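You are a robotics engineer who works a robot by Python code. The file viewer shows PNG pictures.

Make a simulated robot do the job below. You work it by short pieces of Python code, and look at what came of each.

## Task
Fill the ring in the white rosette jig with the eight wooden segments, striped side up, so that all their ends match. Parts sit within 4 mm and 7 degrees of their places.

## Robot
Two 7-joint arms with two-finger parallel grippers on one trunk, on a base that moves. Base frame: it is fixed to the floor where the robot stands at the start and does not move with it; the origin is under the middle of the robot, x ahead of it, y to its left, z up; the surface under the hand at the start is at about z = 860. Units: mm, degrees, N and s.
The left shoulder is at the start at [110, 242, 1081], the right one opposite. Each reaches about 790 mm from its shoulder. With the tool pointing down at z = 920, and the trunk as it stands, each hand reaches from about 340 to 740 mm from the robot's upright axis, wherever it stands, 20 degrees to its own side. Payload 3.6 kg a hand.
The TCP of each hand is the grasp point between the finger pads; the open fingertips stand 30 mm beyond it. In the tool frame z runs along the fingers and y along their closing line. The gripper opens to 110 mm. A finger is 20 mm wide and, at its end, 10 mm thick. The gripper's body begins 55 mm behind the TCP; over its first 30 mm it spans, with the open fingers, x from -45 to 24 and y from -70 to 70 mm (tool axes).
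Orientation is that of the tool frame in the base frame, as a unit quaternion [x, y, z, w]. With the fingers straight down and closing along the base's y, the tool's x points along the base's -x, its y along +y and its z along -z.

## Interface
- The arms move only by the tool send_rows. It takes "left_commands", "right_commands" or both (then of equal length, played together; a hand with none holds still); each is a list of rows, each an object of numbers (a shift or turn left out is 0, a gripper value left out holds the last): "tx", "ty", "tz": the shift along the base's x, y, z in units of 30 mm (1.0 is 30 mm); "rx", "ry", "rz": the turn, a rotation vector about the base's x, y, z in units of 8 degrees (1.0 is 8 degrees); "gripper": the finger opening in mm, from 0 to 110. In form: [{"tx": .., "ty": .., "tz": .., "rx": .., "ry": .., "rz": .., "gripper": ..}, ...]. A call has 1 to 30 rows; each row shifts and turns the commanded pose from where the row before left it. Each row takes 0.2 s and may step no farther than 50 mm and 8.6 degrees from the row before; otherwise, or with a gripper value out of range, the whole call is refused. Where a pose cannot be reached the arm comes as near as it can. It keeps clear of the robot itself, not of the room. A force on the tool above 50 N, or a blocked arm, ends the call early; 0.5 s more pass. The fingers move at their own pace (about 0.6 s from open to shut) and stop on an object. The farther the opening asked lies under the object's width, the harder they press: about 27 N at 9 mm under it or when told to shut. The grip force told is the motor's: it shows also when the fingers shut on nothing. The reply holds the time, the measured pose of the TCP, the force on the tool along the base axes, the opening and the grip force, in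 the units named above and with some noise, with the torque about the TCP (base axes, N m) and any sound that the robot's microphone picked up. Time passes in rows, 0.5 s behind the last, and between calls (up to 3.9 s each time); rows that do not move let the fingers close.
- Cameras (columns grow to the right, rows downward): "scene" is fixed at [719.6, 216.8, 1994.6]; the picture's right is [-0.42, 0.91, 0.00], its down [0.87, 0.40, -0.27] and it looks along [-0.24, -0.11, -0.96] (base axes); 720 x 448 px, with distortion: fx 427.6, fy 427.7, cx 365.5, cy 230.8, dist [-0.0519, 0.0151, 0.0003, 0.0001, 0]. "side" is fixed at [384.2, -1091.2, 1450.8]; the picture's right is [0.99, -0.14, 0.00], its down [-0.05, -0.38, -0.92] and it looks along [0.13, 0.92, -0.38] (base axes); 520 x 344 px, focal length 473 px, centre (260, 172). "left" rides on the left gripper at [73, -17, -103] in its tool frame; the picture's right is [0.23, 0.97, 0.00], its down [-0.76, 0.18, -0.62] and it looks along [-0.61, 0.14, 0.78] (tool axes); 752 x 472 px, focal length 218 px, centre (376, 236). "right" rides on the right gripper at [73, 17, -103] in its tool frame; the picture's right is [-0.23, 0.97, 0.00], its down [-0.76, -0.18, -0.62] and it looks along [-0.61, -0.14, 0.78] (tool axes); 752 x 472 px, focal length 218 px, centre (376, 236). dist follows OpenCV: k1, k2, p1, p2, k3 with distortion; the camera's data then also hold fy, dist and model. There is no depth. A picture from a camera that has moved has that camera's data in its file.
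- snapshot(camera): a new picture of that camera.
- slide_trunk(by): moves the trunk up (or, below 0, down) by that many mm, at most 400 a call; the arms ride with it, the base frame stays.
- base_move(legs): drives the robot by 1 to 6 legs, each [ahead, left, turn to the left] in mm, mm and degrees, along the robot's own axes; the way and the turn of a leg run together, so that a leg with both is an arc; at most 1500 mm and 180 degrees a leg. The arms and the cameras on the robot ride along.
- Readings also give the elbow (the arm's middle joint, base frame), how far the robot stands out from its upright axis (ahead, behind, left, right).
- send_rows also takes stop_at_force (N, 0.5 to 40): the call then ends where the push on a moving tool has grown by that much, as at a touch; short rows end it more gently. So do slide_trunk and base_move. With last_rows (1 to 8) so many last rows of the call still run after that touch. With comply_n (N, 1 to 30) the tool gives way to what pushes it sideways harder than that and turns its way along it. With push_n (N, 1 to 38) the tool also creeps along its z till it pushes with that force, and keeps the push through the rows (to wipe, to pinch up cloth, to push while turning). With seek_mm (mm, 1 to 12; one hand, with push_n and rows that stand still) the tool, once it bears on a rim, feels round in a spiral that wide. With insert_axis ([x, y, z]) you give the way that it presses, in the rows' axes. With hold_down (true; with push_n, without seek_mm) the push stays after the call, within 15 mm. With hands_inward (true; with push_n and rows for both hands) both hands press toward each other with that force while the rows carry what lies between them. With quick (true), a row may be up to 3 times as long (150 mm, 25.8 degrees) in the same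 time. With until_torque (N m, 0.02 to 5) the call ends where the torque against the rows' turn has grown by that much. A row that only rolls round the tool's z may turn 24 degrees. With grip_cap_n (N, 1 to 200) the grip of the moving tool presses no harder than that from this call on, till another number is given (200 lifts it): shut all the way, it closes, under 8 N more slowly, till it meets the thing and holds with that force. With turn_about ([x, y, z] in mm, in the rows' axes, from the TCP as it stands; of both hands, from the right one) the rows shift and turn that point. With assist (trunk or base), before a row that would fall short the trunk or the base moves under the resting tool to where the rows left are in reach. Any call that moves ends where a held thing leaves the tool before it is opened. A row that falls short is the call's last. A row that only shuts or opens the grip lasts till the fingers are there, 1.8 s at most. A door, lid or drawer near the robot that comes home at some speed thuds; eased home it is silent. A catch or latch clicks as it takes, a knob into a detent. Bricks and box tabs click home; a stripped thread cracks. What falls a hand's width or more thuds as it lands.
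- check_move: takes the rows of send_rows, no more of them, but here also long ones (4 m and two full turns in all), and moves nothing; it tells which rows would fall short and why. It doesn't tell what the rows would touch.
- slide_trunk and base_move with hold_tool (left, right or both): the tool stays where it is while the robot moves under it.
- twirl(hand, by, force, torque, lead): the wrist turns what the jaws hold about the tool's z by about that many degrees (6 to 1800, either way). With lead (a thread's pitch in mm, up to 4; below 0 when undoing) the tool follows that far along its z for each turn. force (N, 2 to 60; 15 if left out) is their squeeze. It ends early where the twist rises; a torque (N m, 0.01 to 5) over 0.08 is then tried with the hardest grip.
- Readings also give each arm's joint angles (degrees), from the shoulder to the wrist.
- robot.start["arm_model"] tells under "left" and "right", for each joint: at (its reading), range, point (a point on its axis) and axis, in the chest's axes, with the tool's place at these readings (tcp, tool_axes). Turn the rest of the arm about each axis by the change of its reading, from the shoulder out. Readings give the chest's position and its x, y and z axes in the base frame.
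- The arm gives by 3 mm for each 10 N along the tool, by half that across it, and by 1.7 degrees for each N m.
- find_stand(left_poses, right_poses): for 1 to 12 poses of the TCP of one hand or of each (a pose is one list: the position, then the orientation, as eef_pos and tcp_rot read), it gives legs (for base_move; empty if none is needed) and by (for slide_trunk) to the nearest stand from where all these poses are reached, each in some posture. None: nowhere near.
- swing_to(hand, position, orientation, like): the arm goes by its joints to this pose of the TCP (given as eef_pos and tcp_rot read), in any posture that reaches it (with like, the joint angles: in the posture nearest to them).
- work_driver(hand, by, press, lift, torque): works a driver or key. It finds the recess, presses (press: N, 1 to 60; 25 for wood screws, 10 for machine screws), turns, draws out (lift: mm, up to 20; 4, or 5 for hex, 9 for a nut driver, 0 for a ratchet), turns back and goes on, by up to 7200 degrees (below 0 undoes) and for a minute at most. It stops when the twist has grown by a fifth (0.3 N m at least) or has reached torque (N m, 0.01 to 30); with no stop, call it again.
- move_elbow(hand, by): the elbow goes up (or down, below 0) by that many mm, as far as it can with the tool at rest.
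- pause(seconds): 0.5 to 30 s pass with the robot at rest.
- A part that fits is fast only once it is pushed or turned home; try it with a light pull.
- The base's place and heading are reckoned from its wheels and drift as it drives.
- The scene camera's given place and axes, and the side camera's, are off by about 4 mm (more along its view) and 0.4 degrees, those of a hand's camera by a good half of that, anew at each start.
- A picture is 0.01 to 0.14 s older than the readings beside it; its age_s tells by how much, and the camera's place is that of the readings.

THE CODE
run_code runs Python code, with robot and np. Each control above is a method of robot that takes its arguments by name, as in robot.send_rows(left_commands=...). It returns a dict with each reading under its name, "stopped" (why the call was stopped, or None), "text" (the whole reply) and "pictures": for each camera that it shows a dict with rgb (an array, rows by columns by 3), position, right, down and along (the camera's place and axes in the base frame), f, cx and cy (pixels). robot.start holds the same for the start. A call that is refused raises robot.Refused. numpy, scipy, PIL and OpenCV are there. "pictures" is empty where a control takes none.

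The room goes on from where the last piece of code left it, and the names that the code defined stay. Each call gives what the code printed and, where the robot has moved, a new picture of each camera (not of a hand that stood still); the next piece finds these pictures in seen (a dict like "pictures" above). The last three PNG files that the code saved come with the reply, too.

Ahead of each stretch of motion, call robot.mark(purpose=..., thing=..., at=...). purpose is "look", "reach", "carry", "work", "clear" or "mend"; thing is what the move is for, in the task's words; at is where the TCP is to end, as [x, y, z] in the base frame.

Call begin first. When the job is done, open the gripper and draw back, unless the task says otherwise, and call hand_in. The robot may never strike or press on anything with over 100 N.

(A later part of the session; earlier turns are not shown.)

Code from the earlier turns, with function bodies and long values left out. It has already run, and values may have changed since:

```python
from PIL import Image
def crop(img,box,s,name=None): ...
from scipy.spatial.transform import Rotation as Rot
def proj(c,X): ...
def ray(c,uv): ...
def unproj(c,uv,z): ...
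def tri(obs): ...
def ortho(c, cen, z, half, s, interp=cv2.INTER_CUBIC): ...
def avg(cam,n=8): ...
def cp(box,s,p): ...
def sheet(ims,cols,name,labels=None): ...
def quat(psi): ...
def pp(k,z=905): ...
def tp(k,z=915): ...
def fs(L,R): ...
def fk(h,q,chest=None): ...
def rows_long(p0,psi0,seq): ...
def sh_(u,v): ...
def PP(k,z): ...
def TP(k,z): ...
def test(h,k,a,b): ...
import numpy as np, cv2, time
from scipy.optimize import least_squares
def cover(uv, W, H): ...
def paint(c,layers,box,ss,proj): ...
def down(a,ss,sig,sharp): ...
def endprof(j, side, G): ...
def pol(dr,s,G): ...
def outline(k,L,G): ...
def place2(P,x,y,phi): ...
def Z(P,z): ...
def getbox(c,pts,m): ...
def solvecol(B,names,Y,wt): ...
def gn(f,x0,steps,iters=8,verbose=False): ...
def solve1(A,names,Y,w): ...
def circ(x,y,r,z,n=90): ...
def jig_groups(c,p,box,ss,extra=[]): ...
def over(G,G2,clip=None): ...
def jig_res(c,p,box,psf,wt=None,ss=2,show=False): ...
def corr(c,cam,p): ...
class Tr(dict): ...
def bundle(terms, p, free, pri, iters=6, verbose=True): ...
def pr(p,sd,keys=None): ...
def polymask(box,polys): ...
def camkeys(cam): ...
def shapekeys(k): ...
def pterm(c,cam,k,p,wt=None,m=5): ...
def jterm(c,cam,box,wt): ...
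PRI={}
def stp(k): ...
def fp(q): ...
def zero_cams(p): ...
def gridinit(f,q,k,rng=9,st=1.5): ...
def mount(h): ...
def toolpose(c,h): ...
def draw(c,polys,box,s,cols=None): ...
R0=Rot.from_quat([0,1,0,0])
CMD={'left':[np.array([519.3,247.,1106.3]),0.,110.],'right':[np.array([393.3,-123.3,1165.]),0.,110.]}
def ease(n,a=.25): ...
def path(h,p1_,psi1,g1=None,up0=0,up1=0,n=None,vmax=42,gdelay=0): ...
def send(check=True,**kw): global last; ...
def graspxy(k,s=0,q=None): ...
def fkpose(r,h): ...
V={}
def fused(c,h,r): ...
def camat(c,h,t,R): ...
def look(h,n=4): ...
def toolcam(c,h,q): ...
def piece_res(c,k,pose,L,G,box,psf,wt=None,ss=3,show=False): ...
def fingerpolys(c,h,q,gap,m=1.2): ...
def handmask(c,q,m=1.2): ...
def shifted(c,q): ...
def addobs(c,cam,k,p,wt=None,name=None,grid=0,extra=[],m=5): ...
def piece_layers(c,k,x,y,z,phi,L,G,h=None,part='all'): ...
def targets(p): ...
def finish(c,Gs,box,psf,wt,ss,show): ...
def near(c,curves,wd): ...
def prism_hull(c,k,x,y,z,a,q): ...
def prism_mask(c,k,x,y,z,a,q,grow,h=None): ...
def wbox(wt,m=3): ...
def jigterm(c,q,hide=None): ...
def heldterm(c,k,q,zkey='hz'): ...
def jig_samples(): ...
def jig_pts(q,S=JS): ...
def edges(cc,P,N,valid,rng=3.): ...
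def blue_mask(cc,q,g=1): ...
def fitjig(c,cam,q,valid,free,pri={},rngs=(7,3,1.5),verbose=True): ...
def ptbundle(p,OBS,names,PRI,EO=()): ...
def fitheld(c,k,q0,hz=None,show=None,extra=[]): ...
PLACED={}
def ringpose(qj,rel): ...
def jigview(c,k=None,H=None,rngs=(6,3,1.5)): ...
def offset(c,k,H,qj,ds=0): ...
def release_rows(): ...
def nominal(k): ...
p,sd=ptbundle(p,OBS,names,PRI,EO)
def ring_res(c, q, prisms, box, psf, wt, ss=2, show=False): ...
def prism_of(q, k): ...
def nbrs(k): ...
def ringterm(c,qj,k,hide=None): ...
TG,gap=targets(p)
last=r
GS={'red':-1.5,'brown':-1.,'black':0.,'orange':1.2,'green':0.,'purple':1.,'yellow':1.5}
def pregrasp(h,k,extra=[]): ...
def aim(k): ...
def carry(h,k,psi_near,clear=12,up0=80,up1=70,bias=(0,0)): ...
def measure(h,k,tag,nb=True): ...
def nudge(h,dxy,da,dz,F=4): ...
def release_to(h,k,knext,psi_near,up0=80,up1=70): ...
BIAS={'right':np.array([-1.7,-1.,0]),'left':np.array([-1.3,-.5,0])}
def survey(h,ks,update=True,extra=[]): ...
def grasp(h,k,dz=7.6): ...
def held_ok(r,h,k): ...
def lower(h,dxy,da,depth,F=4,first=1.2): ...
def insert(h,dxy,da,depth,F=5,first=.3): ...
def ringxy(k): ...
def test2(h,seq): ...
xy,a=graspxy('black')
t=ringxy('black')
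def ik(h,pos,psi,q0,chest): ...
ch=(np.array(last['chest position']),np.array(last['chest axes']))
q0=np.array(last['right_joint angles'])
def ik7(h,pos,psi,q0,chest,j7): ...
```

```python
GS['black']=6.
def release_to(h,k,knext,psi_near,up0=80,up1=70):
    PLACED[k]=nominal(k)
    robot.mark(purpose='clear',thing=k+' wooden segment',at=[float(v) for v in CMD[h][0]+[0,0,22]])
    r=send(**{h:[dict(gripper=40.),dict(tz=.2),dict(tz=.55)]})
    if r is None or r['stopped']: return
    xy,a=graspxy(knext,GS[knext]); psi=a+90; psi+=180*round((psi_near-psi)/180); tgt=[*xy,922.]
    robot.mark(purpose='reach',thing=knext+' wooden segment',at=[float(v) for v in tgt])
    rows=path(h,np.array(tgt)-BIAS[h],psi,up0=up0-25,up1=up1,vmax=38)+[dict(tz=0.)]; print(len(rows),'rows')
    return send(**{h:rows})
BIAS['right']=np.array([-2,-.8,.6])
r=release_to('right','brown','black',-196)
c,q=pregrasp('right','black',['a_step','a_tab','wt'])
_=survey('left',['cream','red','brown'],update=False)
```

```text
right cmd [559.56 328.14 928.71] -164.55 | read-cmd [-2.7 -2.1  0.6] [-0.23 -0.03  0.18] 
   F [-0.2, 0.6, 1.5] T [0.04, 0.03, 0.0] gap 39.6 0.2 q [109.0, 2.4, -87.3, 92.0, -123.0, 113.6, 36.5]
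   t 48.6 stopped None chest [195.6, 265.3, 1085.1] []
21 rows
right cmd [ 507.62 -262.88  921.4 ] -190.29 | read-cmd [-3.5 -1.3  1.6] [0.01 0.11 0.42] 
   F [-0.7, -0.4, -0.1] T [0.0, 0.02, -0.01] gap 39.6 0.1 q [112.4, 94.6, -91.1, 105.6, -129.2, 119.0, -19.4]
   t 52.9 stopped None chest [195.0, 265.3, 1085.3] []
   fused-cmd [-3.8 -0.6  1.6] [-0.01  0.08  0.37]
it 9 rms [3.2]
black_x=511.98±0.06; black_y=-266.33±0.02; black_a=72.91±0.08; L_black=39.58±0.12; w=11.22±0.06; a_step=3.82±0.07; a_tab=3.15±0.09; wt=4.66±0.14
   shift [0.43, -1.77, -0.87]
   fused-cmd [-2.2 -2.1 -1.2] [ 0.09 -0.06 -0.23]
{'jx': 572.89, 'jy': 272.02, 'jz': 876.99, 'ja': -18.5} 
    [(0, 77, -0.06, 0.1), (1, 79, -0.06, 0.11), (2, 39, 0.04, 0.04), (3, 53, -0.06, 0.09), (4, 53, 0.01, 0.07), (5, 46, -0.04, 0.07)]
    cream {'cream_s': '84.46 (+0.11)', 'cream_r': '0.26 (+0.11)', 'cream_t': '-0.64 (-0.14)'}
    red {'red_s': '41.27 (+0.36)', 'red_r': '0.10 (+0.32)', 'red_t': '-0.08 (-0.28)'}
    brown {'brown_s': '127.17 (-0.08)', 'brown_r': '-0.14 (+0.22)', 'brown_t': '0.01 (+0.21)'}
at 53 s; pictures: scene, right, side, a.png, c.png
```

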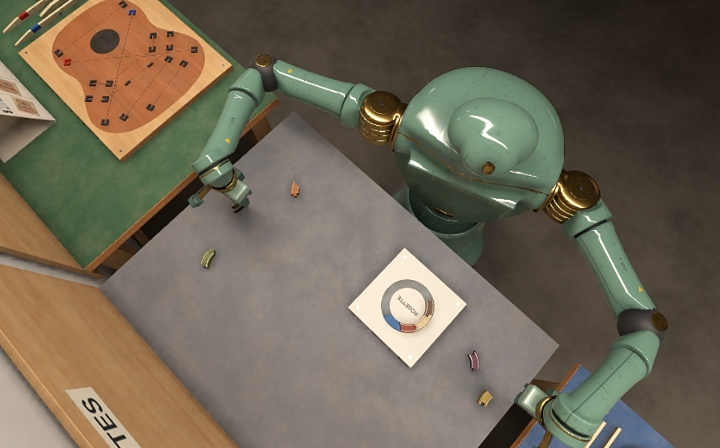

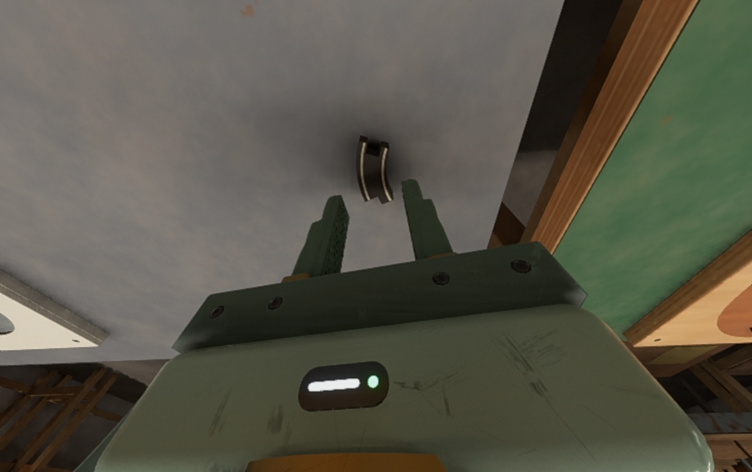

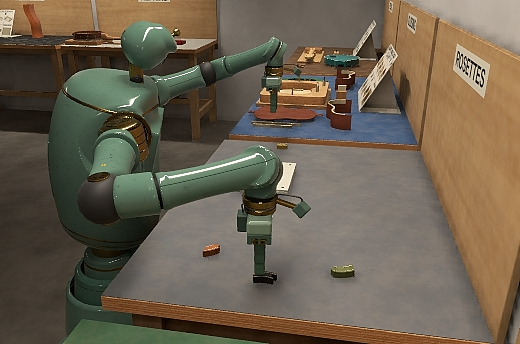

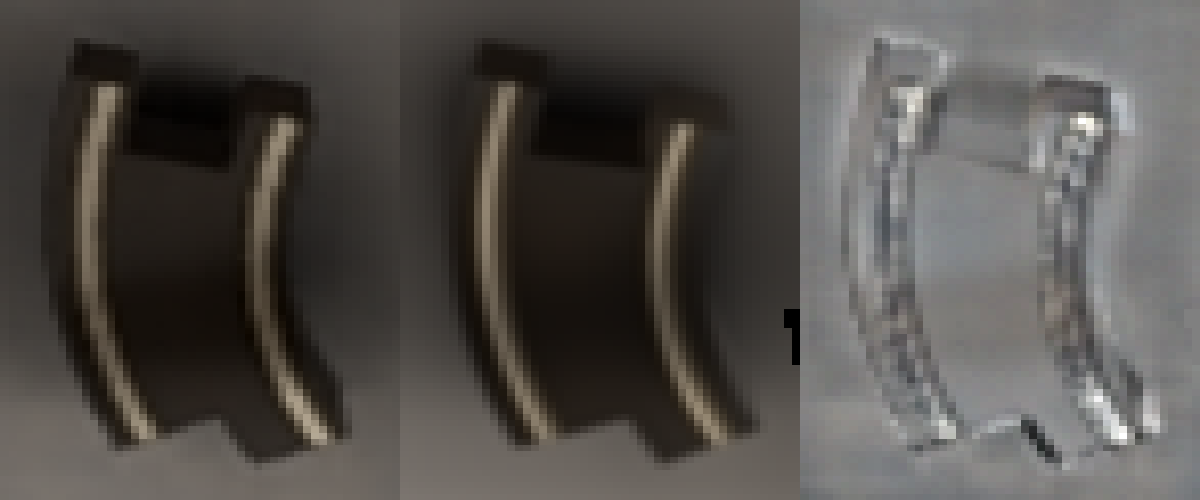

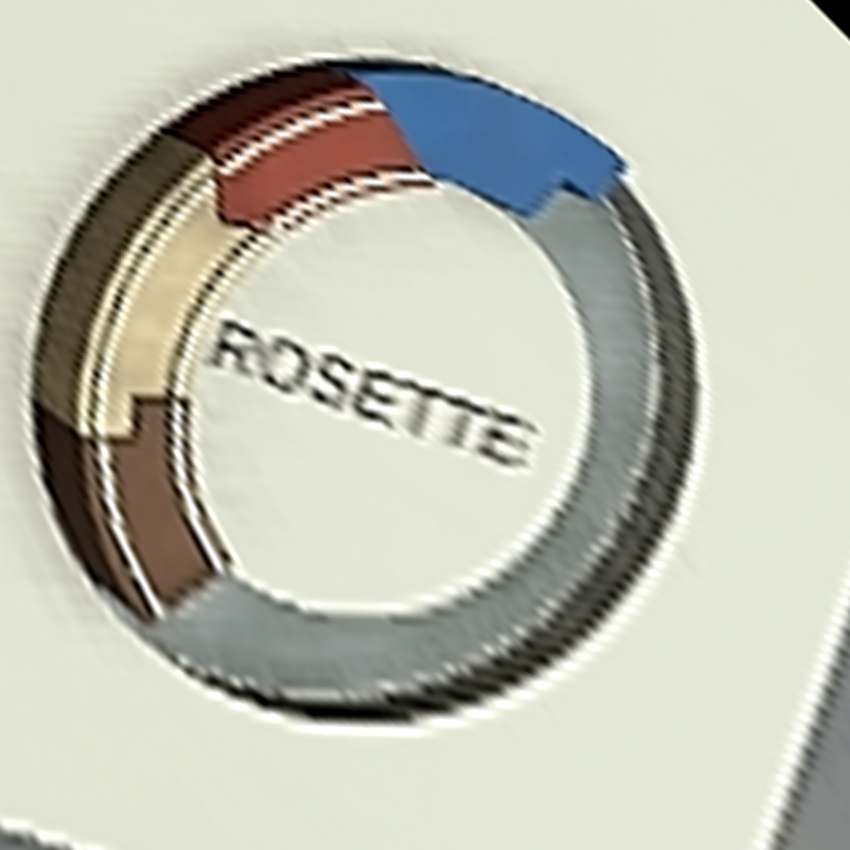

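```python
def multistart(T,q,kx,ky,ka):
    best=None; u=np.array([np.cos(np.radians(q[ka])),np.sin(np.radians(q[ka]))])
    for d in(0,-1.15,1.15):
        s,sd=bundle([T],{**q,kx:q[kx]+d*u[0],ky:q[ky]+d*u[1]},{kx:.05,ky:.05,ka:.05},{},10,False); e=np.mean(T[0](s)**2)
        if best is None or e<best[0]: best=(e,s,sd)
    return best[1],best[2]
def pregrasp(h,k,extra=[]):
    c=V[k+'_pre']=look(h,8); wt=handmask(c,p)
    q=gridinit(pterm(c,h,k,p,wt,m=7)[0],p,k,3,1.5); T=pterm(c,h,k,q,wt,m=6); q,sd=multistart(T,q,k+'_x',k+'_y',k+'_a')
    q2,sd=bundle([T],q,{n:stp(n) for n in [k+'_x',k+'_y',k+'_a','L_'+k,'w']+extra},PRI,10); pr(q2,sd)
    Image.fromarray(cv2.resize(T[0](q,True),(1200,500),interpolation=cv2.INTER_NEAREST)).save('a.png')
    print('   shift',[round(float(q[k+s]-p[k+s]),2) for s in('_x','_y','_a')])
    for s in('_x','_y','_a'): p[k+s]=q[k+s]
    return c,q2
def fitheld(c,k,q0,hz=None,show=None,extra=[]):
    q=dict(p); q.update({n:q0[n] for n in('hx','hy','hz','ha')})
    if show: q,_=multistart(heldterm(c,k,q),q,'hx','hy','ha')
    T=heldterm(c,k,q); q,sd=bundle([T],q,dict(hx=.05,hy=.05,ha=.05),{},10,False)
    pr(q,sd); q3=q
    if show:
        q3,sd=bundle([T],q,dict(hx=.05,hy=.05,ha=.05,hz=.05),{},10); pr(q3,sd)
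        Image.fromarray(cv2.resize(T[0](q,True),None,fx=6,fy=6,interpolation=cv2.INTER_NEAREST)).save(show)
    return {n:q[n] for n in('hx','hy','hz','ha')},{n:q3[n] for n in('hx','hy','hz','ha')}
p.update(red_s=41.2,red_r=0.,red_t=0.,brown_r=-.25,brown_s=127.2)
c,q=pregrasp('right','black',['a_step','a_tab','wt'])
```

```text
fused-cmd [-3.8 -0.6  1.6] [-0.01  0.08  0.37]
it 2 rms [2.6]
black_x=512.26±0.04; black_y=-265.43±0.02; black_a=73.35±0.06; L_black=40.36±0.09; w=10.48±0.04; a_step=4.01±0.06; a_tab=3.25±0.07; wt=4.35±0.10
   shift [0.19, 0.92, 0.54]
at 53 s; pictures: a.png
```

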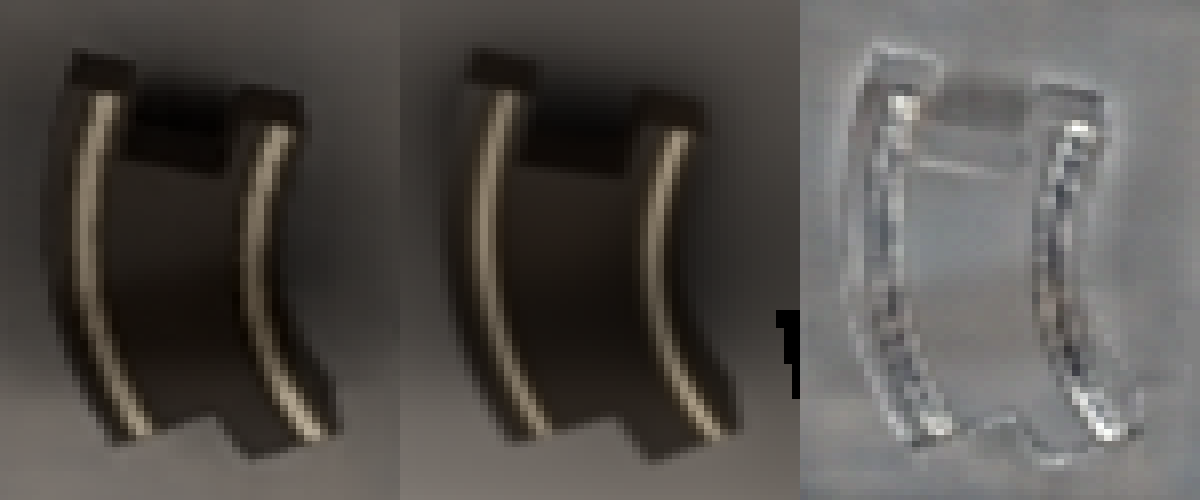

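```python
p['L_black']=40.15
r=grasp('right','black',dz=8.)
if held_ok(r,'right','black'):
    r=carry('right','black',-324,clear=8.5,bias=(-2,-.7))
    if r: print(r['right_elbow']); c,o=measure('right','black','_pp')
```

```text
right cmd [ 509.65 -263.97  896.9 ] -190.62 | read-cmd [-3.4  0.3  1. ] [-0.1   0.12  0.29] 
   F [0.8, -0.3, 0.1] T [-0.04, -0.01, -0.03] gap 21.5 21.6 q [110.1, 94.3, -93.5, 105.4, -126.7, 112.3, -15.3]
   t 54.8 stopped None chest [195.0, 265.3, 1085.3] ['left_mean force: [0.1, -0.15, 0.15]', 'right_mean force: [-0.32, -0.06, -0.05]']
   fused-cmd [-2.8  0.6  1.1] [-0.07  0.07  0.25]
hz -23.03524014637196
hx=-6.13±0.04; hy=-0.11±0.02; ha=-95.28±0.07
it 0 rms [2.8]
hx=-6.11±0.08; hy=-0.11±0.03; ha=-95.27±0.07; hz=-23.10±0.15
black aim s 322.12 gap 0.9
23 rows
right cmd [608.53 227.11 923.83] -325.11 | read-cmd [-1.8 -0.5 -0.3] [0.04 0.25 0.28] 
   F [-0.5, -0.1, 0.6] T [0.02, -0.01, 0.0] gap 21.5 22.0 q [96.3, 16.8, -73.1, 96.6, -145.3, 133.0, 173.6]
   t 59.7 stopped None chest [196.2, 265.5, 1084.1] ['left_mean force: [-0.13, 0.21, 0.05]', 'right_mean force: [0.2, -0.22, -0.33]']
[516.7, -40.3, 1041.8]
   fused-cmd [-2.  -0.2 -0.2] [0.08 0.27 0.25]
hx=-6.20±0.05; hy=-0.10±0.02; ha=-95.27±0.08
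{'jx': 572.76, 'jy': 272.75, 'jz': 877.55, 'ja': -18.48} 
    [(0, 75, -0.07, 0.12), (1, 74, -0.07, 0.08), (2, 11, -0.06, 0.15), (3, 23, -0.0, 0.04), (4, 26, -0.03, 0.06), (5, 31, -0.05, 0.18)]
   seen blue vs known {'blue_s': '-0.00±1.18', 'blue_r': '-0.41±0.04'}
to go: radial 0.88 along -0.35 turn -0.13; xy [ 0.14 -0.94]; bottom over plate 8.48
to go: radial 0.89 along -0.27 turn -0.13; xy [ 0.2  -0.91]; bottom over plate 8.48
at 60 s; pictures: scene, right, side, b.png, a.png
```

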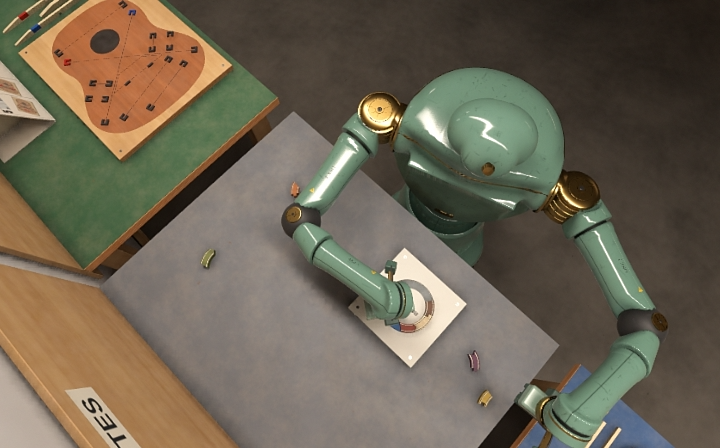

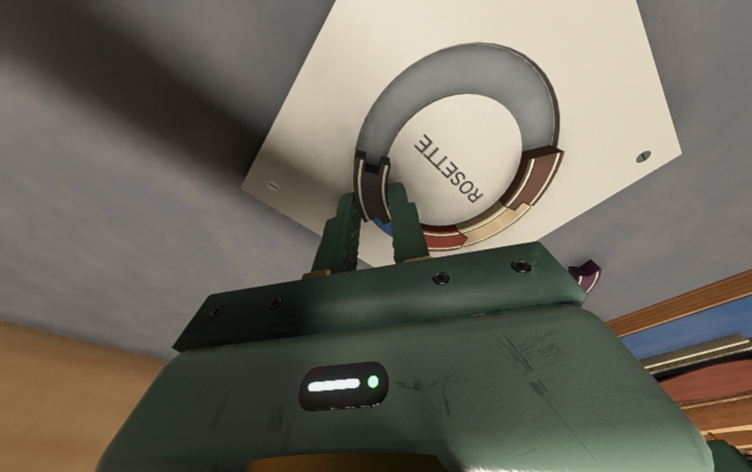

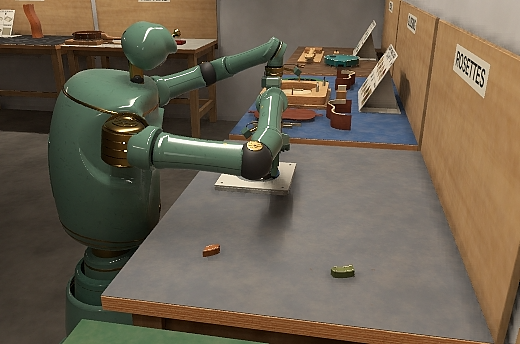

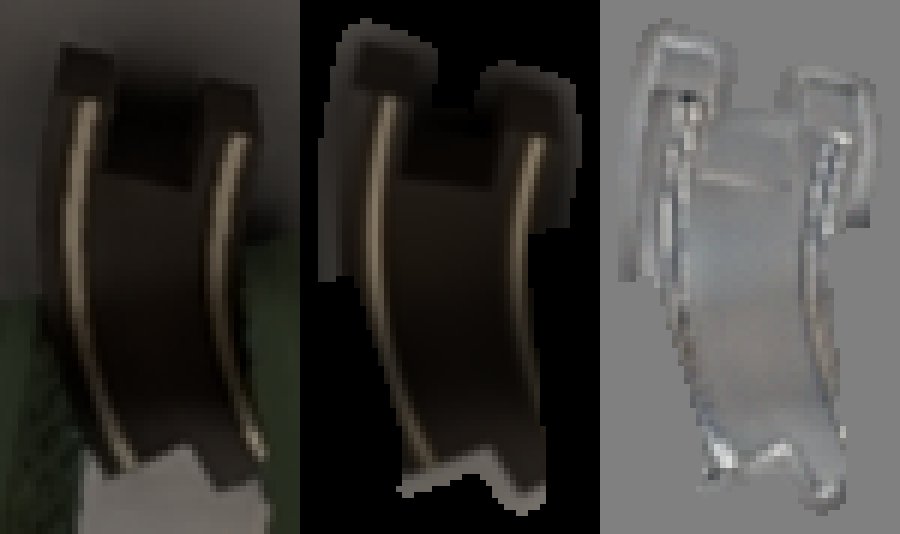

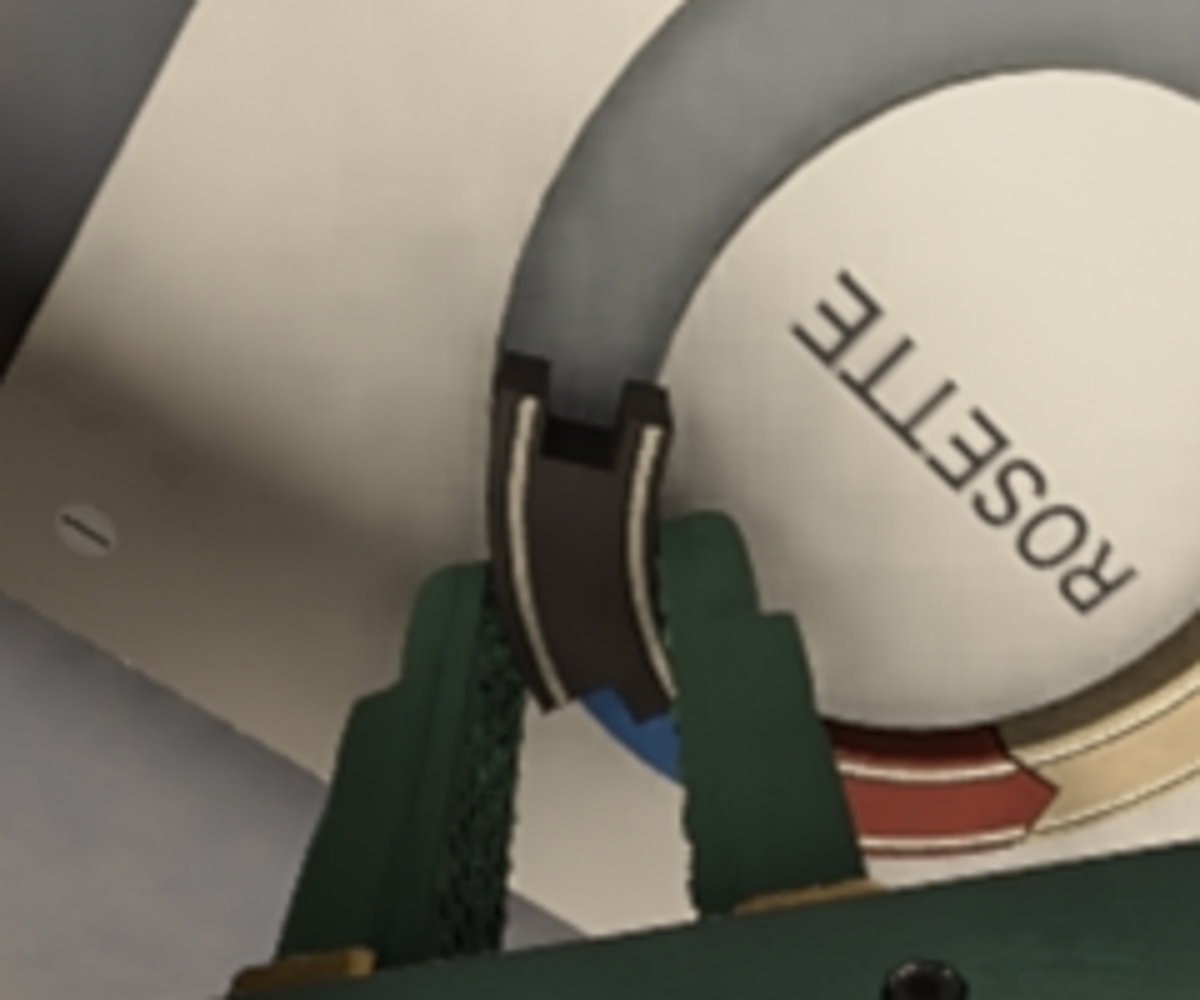

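```python
r=lower('right',[.1,-.8],-.1,7.)
c,o=measure('right','black','_p2',nb=False)
```

```text
right cmd [608.63 226.31 916.83] -325.21 | read-cmd [-1.8 -1.3  2.9] [0.04 0.25 0.38] 
   F [0.6, 1.5, -0.8] T [0.0, 0.05, 0.05] gap 21.5 21.7 q [95.8, 17.0, -73.2, 96.7, -145.6, 132.7, 173.6]
   t 61.3 stopped stopped in row 5 (right hand): the force on the tool changed by as much as was asked; the commanded pose now lies on the row's line, as far along as the tool got chest [196.1, 265.5, 1084.1] []
   fused-cmd [-1.9 -1.   0.6] [0.04 0.27 0.35]
hx=-6.28±0.05; hy=-0.08±0.02; ha=-95.48±0.08
{'jx': 572.65, 'jy': 272.38, 'jz': 877.5, 'ja': -18.5} 
    [(0, 74, -0.08, 0.13), (1, 73, -0.07, 0.08), (2, 10, -0.11, 0.17), (3, 23, 0.03, 0.03), (4, 26, -0.02, 0.06), (5, 30, -0.08, 0.17)]
to go: radial -0.33 along 0.01 turn -0.14; xy [-0.16  0.29]; bottom over plate 4.65
to go: radial -0.31 along 0.16 turn 0.06; xy [-0.01  0.35]; bottom over plate 4.65
at 61 s; pictures: scene, right, side, a.png
```

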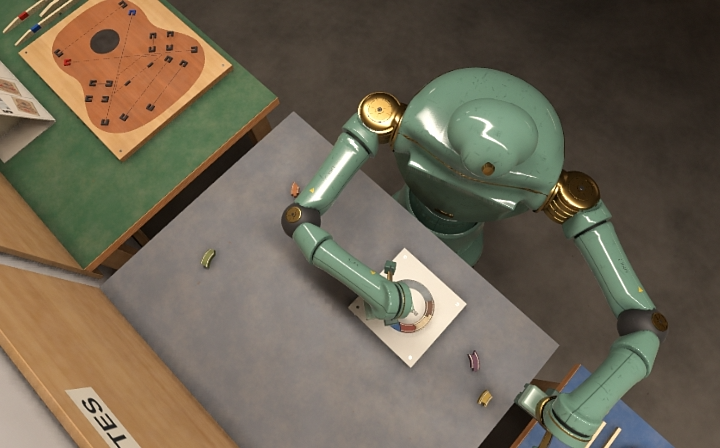

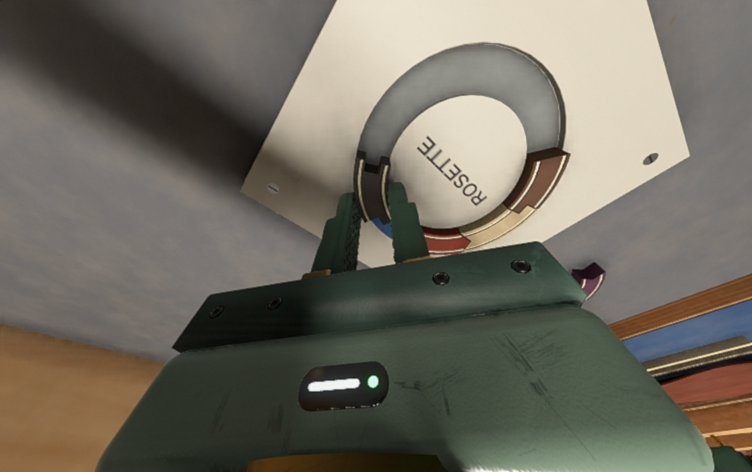

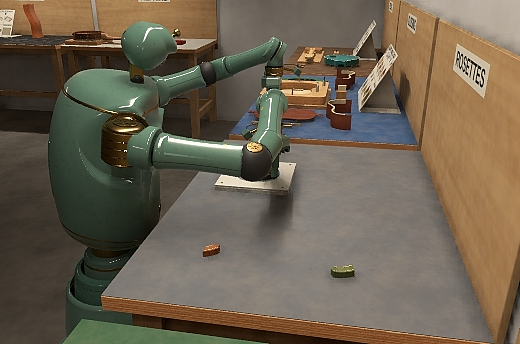

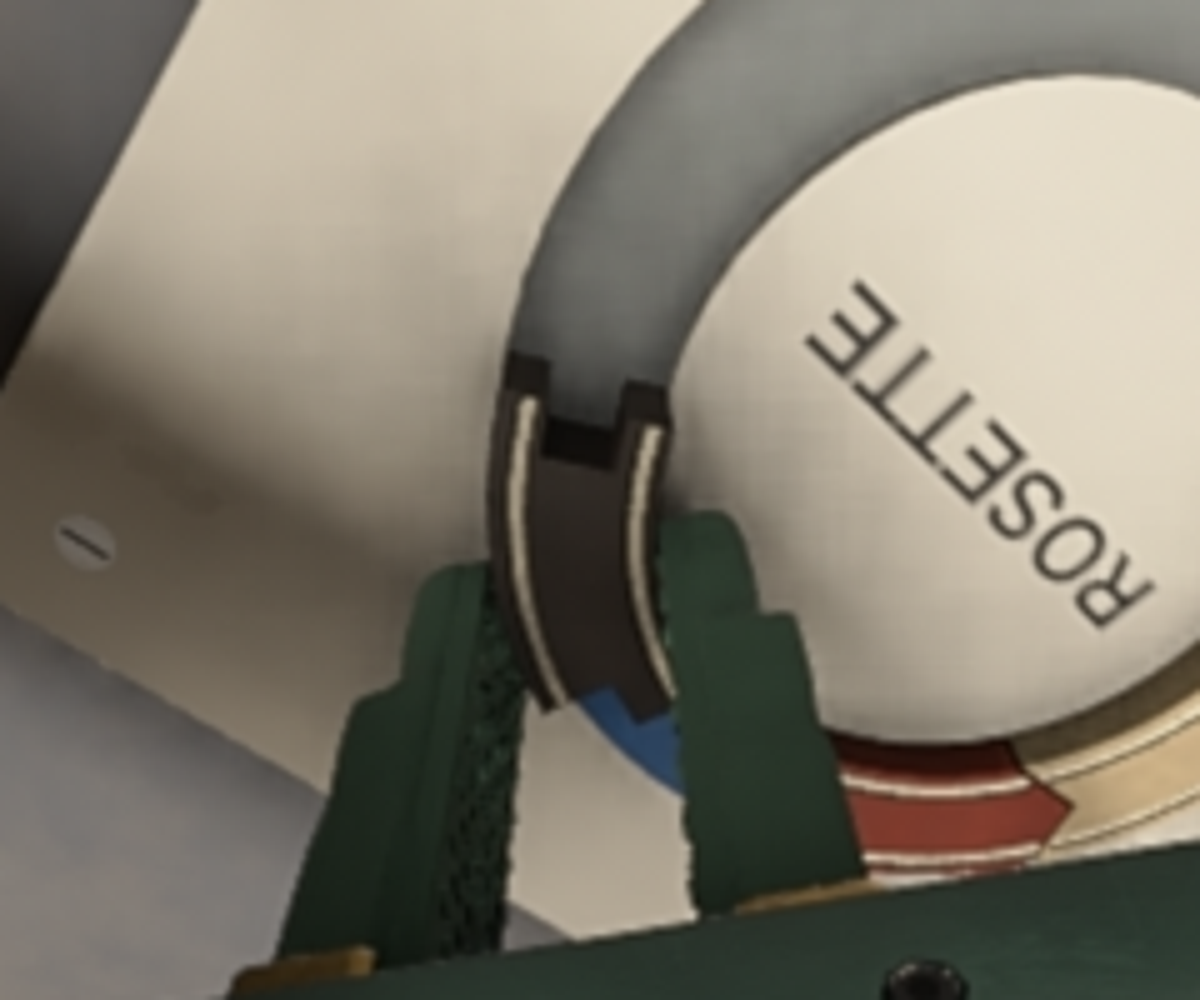

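```python
rows=[dict(tx=-.45/30,ty=.38/30),dict(tz=-1./30),dict(tz=-1.2/30),dict(tz=-1.2/30),dict(tz=0.),dict(tz=0.)]
r=send(right=rows,stop_at_force=4)
if r['stopped']: CMD['right'][0][2]=r['right_eef_pos'][2]-.5
c,o=measure('right','black','_p3',nb=False)
```

```text
right cmd [608.18 226.69 915.8 ] -325.21 | read-cmd [-2.4 -2.   0.6] [0.01 0.36 0.38] 
   F [-0.6, -0.5, 1.3] T [-0.02, -0.01, -0.03] gap 21.5 22.2 q [94.4, 16.6, -72.2, 96.7, -147.9, 134.1, 172.6]
   t 62.6 stopped None chest [196.1, 265.4, 1083.9] ['left_mean force: [-0.14, -0.22, 0.3]', 'right_mean force: [-0.33, -0.66, -0.16]']
   fused-cmd [-2.2 -0.8 -0.1] [0.02 0.33 0.31]
hx=-6.24±0.05; hy=-0.10±0.02; ha=-95.38±0.08
{'jx': 572.29, 'jy': 272.12, 'jz': 877.69, 'ja': -18.51} 
    [(0, 74, -0.08, 0.12), (1, 72, -0.07, 0.09), (2, 8, -0.08, 0.1), (3, 23, 0.03, 0.03), (4, 26, -0.03, 0.07), (5, 30, -0.08, 0.17)]
to go: radial 0.60 along -0.03 turn -0.12; xy [ 0.27 -0.53]; bottom over plate 0.34
to go: radial 0.60 along 0.09 turn -0.02; xy [ 0.37 -0.48]; bottom over plate 0.34
at 63 s; pictures: scene, right, side, a.png
```

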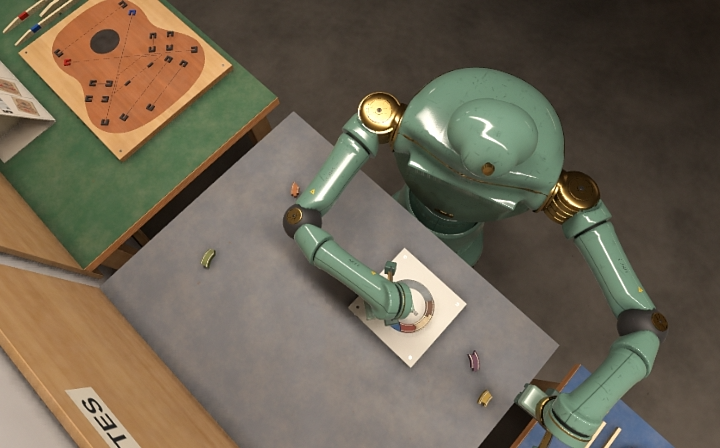

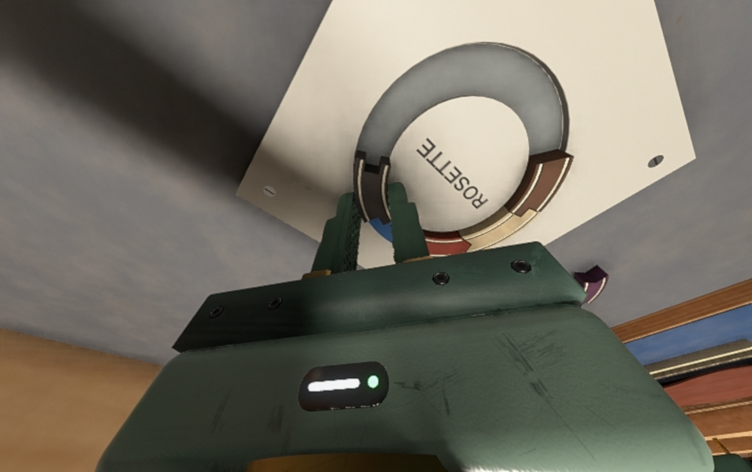

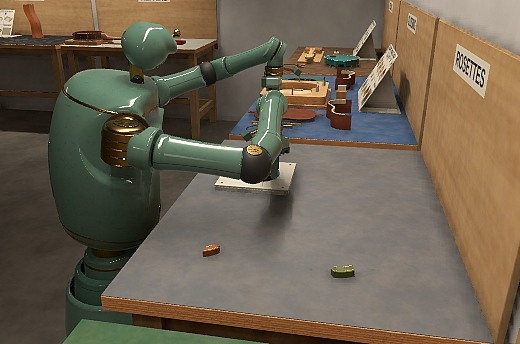

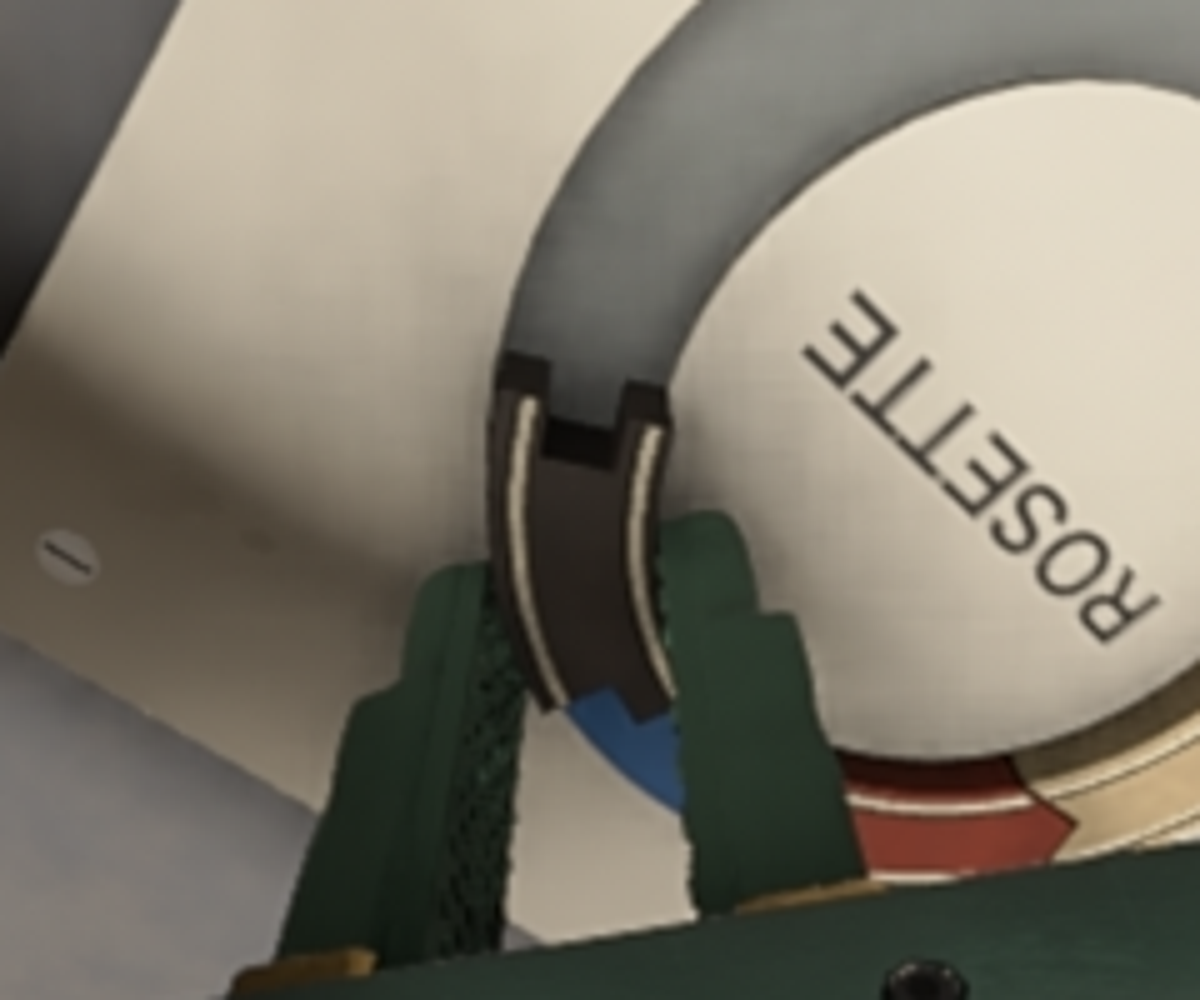

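```python
r=insert('right',[.35,-.55],-.05,.34+5.35+.7,F=7,first=0.)
c,o=measure('right','black','_in',nb=False)
```

```text
right cmd [608.53 226.14 909.41] -325.26 | read-cmd [-2.5 -0.8  0.3] [0.01 0.36 0.43] 
   F [-0.6, -0.5, 2.1] T [0.03, -0.01, 0.01] gap 21.5 21.7 q [93.6, 16.8, -72.3, 96.8, -148.2, 133.4, 172.7]
   t 64.2 stopped None chest [195.9, 265.5, 1083.9] ['left_mean force: [-0.15, 0.02, -0.17]', 'right_mean force: [-0.04, -0.37, 1.0]']
   fused-cmd [-2.2 -0.4 -0.2] [0.06 0.32 0.39]
hx=-6.27±0.04; hy=-0.08±0.02; ha=-95.43±0.07
{'jx': 572.22, 'jy': 272.44, 'jz': 876.8, 'ja': -18.5} 
    [(0, 73, -0.09, 0.13), (1, 72, -0.07, 0.08), (2, 8, -0.11, 0.17), (3, 23, 0.03, 0.03), (4, 26, -0.04, 0.06), (5, 30, -0.09, 0.22)]
to go: radial -0.06 along -0.23 turn -0.14; xy [-0.23 -0.06]; bottom over plate -5.26
to go: radial -0.04 along -0.08 turn 0.02; xy [-0.09 -0.  ]; bottom over plate -5.26
at 64 s; pictures: scene, right, side, a.png
```

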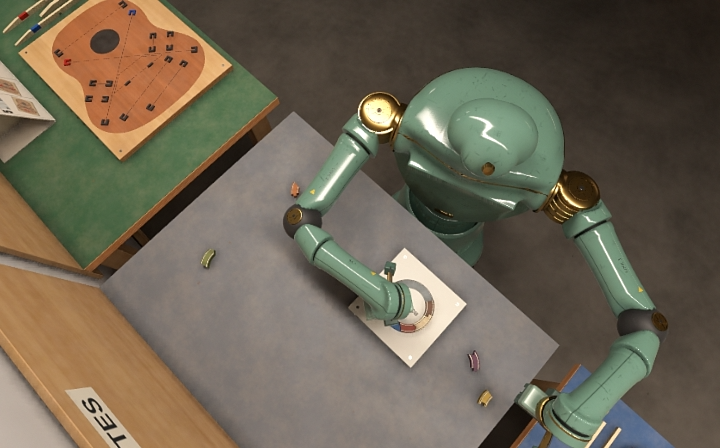

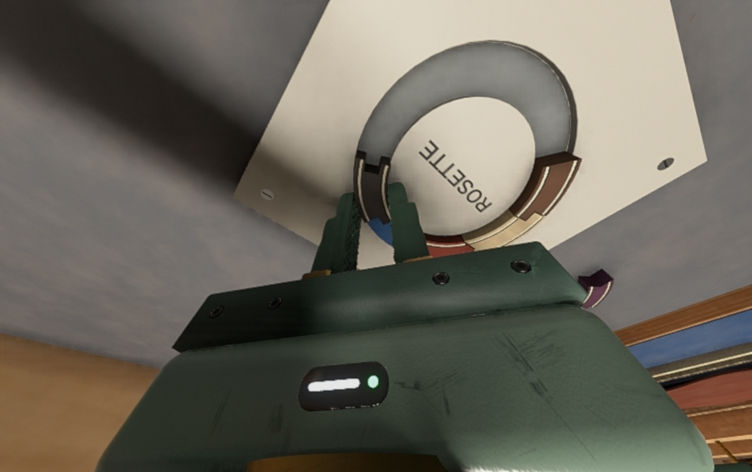

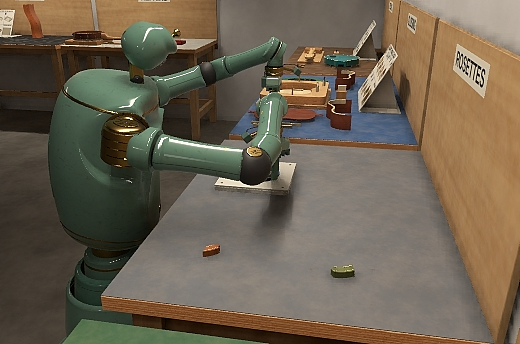

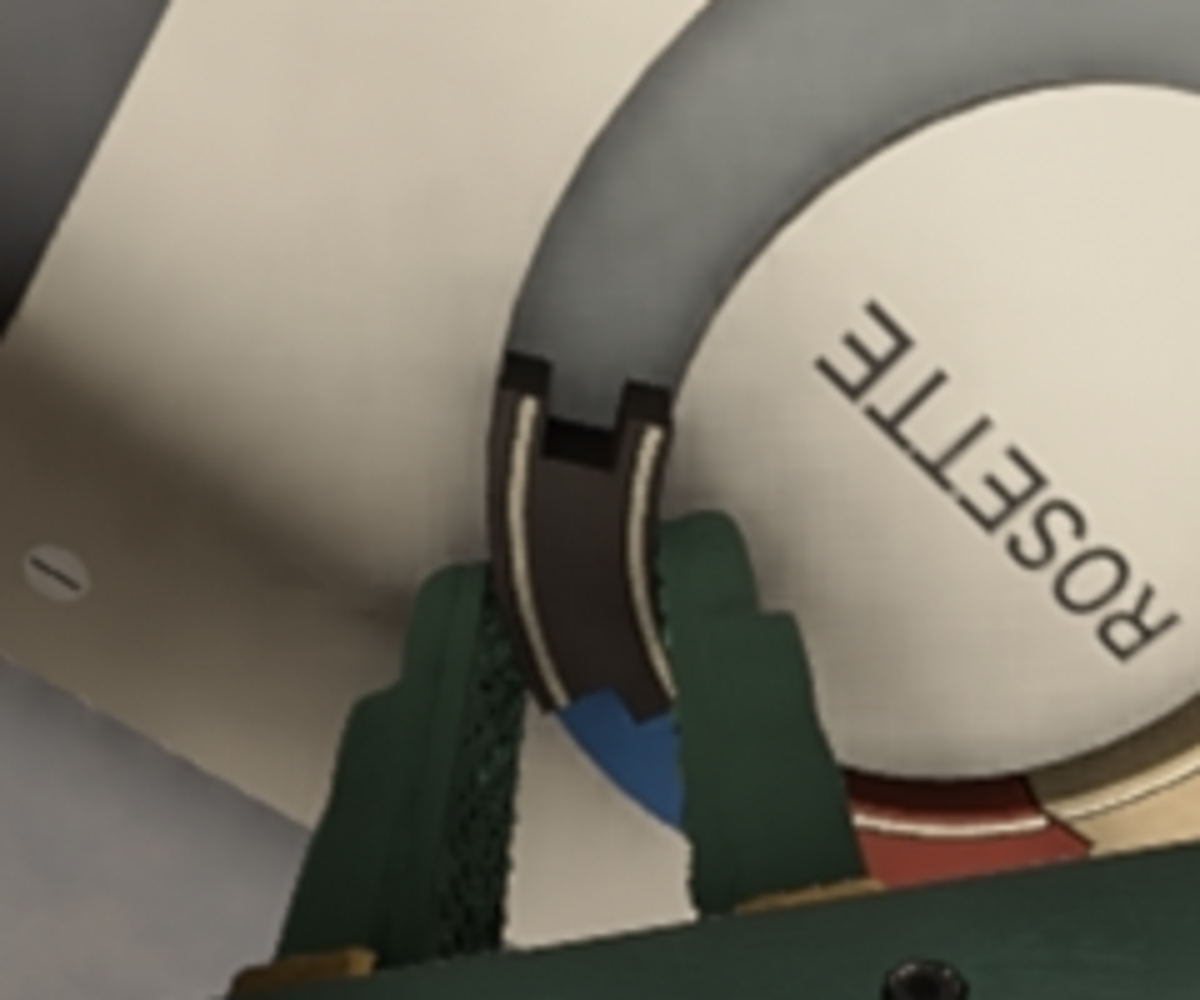

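```python
p.update(black_s=322.25,black_r=.05,black_t=0.,jx=572.55,jy=272.65,jz=877.3)
BIAS['right']=np.array([-2.5,-.6,.6])
r=release_to('right','black','orange',-158)
if r:
    c,q=pregrasp('right','orange',['a_sl','a_tab','wt'])
    _=survey('left',['black','blue'],update=False)
```

```text
right cmd [608.53 226.14 931.91] -325.26 | read-cmd [-2.8 -0.2  0.1] [0.01 0.36 0.43] 
   F [0.2, 0.6, 0.1] T [-0.01, 0.02, -0.02] gap 39.8 0.0 q [96.5, 16.6, -71.8, 96.5, -146.6, 135.5, 171.9]
   t 65.5 stopped None chest [196.2, 265.6, 1083.8] []
25 rows
right cmd [ 412.14 -141.96  921.4 ] -156.79 | read-cmd [-2.9 -1.4  0.6] [ 0.02 -0.11  0.22] 
   F [0.2, -0.4, -0.3] T [0.0, -0.01, -0.01] gap 39.8 0.1 q [107.0, 105.2, -83.7, 140.4, -123.6, 117.9, -27.9]
   t 70.7 stopped None chest [196.0, 265.3, 1083.9] []
   fused-cmd [-2.6 -1.1  0.6] [-0.   -0.06  0.29]
it 2 rms [1.8]
orange_x=408.15±0.05; orange_y=-144.72±0.02; orange_a=-68.25±0.07; L_orange=32.44±0.10; w=10.58±0.05; a_sl=5.52±0.13; a_tab=3.49±0.04; wt=4.53±0.05
   shift [-0.44, -1.17, -0.14]
   fused-cmd [-2.1 -2.2 -1. ] [ 0.07 -0.06 -0.21]
{'jx': 573.18, 'jy': 271.87, 'jz': 877.3, 'ja': -18.47} 
    [(0, 57, -0.06, 0.08), (1, 60, -0.05, 0.11), (2, 39, 0.03, 0.04), (3, 53, -0.07, 0.09), (4, 53, 0.04, 0.08), (5, 46, -0.07, 0.05)]
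    black {'black_s': '322.29 (+0.04)', 'black_r': '0.19 (+0.14)', 'black_t': '0.22 (+0.22)'}
    blue {'blue_s': '0.04 (-0.06)', 'blue_r': '0.02 (+0.02)'}
at 71 s; pictures: scene, right, side, a.png, c.png
```

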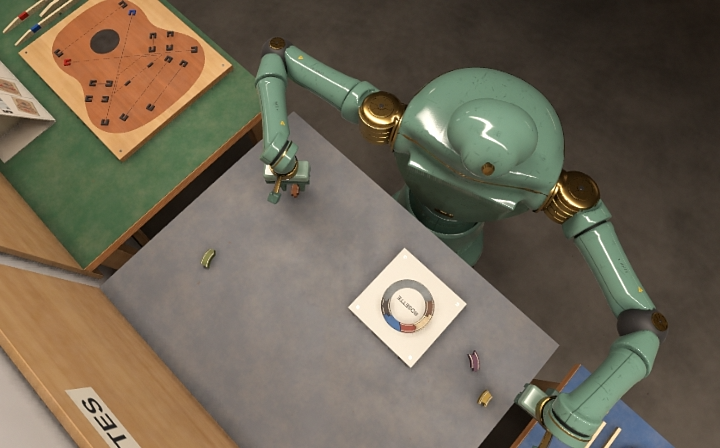

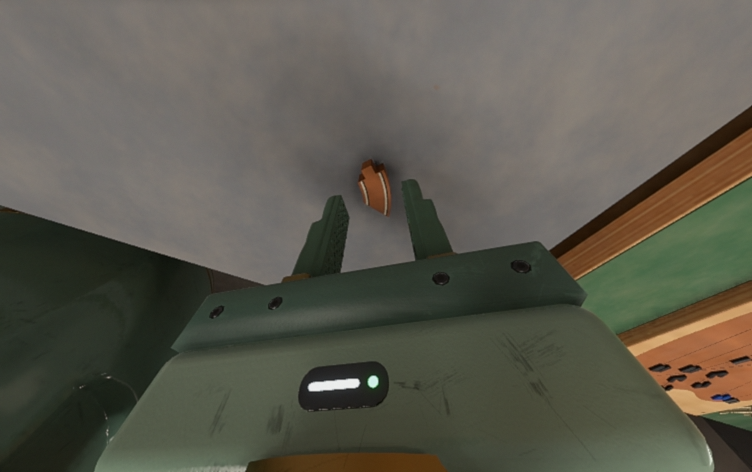

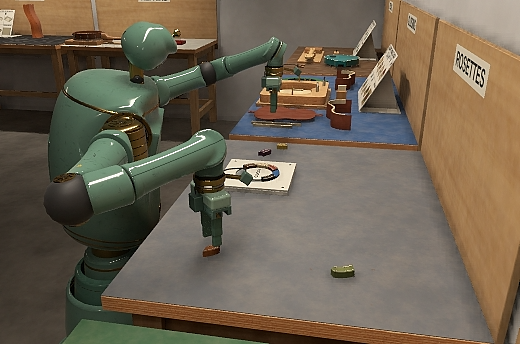

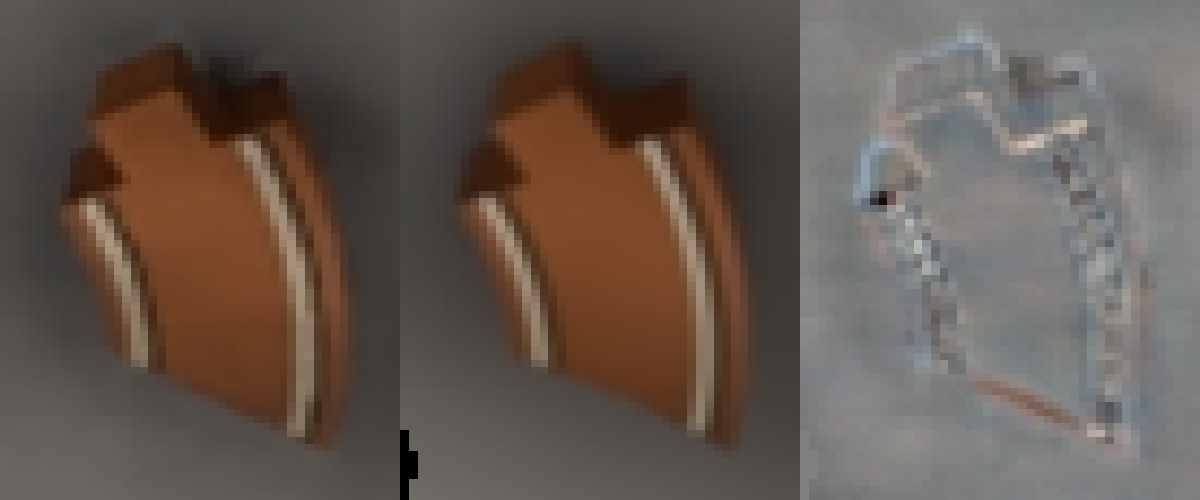

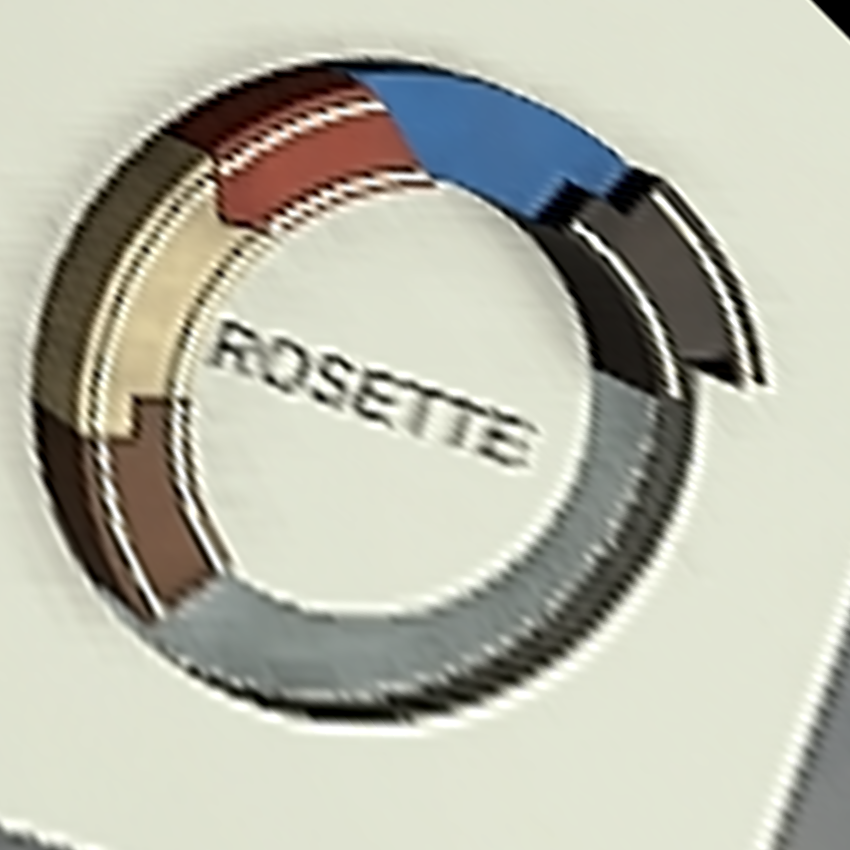

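```python
p.update(L_orange=32.2,wt=4.45); GS['orange']=-.3
r=grasp('right','orange',dz=7.7)
if held_ok(r,'right','orange'):
    r=carry('right','orange',-188,clear=11.7,bias=(-2,-.5))
    if r: c,o=measure('right','orange','_pp')
```

```text
right cmd [ 410.14 -143.34  897.47] -158.41 | read-cmd [-1.3 -0.7  0.9] [0.   0.   0.09] 
   F [1.0, -1.2, -0.4] T [0.02, 0.01, 0.01] gap 21.5 20.6 q [108.5, 105.9, -91.0, 140.8, -125.7, 113.1, -24.0]
   t 72.6 stopped None chest [196.0, 266.2, 1084.2] ['left_mean force: [0.27, -0.01, -0.25]', 'right_mean force: [-0.09, 0.22, -0.1]']
   fused-cmd [-1.  -0.3  0.6] [-0.01  0.08  0.12]
hz -23.129891965308616
hx=-0.19±0.05; hy=0.60±0.01; ha=90.16±0.08
it 0 rms [2.0]
hx=-0.16±0.11; hy=0.59±0.03; ha=90.17±0.08; hz=-23.19±0.21
orange aim s 285.19 gap 0.89
18 rows
right cmd [567.5  216.18 926.75] -187.04 | read-cmd [-1.7 -0.1  1.4] [-0.24 -0.21  0.16] 
   F [-0.1, 0.1, 0.1] T [0.0, 0.02, -0.01] gap 21.5 20.7 q [104.8, 22.0, -82.9, 107.6, -128.9, 119.8, 51.5]
   t 76.3 stopped None chest [196.4, 266.5, 1083.7] ['left_mean force: [-0.09, -0.04, -0.08]', 'right_mean force: [0.24, -0.19, -0.29]']
   fused-cmd [-1.1 -0.2  0.7] [-0.25 -0.23  0.3 ]
hx=-0.01±0.10; hy=0.59±0.04; ha=90.15±0.18
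{'jx': 572.62, 'jy': 272.95, 'jz': 877.05, 'ja': -18.52} 
    [(0, 17, -0.22, 0.07), (1, 9, -0.02, 0.06), (2, 45, 0.02, 0.15), (3, 51, -0.05, 0.13), (5, 31, -0.04, 0.12)]
   seen black vs known {'black_s': '0.17±0.04', 'black_r': '0.12±0.01', 'black_t': '0.08±0.04'}
to go: radial -0.06 along -0.94 turn -0.22; xy [-0.93  0.17]; bottom over plate 12.66
to go: radial -0.05 along -0.77 turn -0.20; xy [-0.76  0.14]; bottom over plate 12.66
at 76 s; pictures: scene, right, side, b.png, a.png
```

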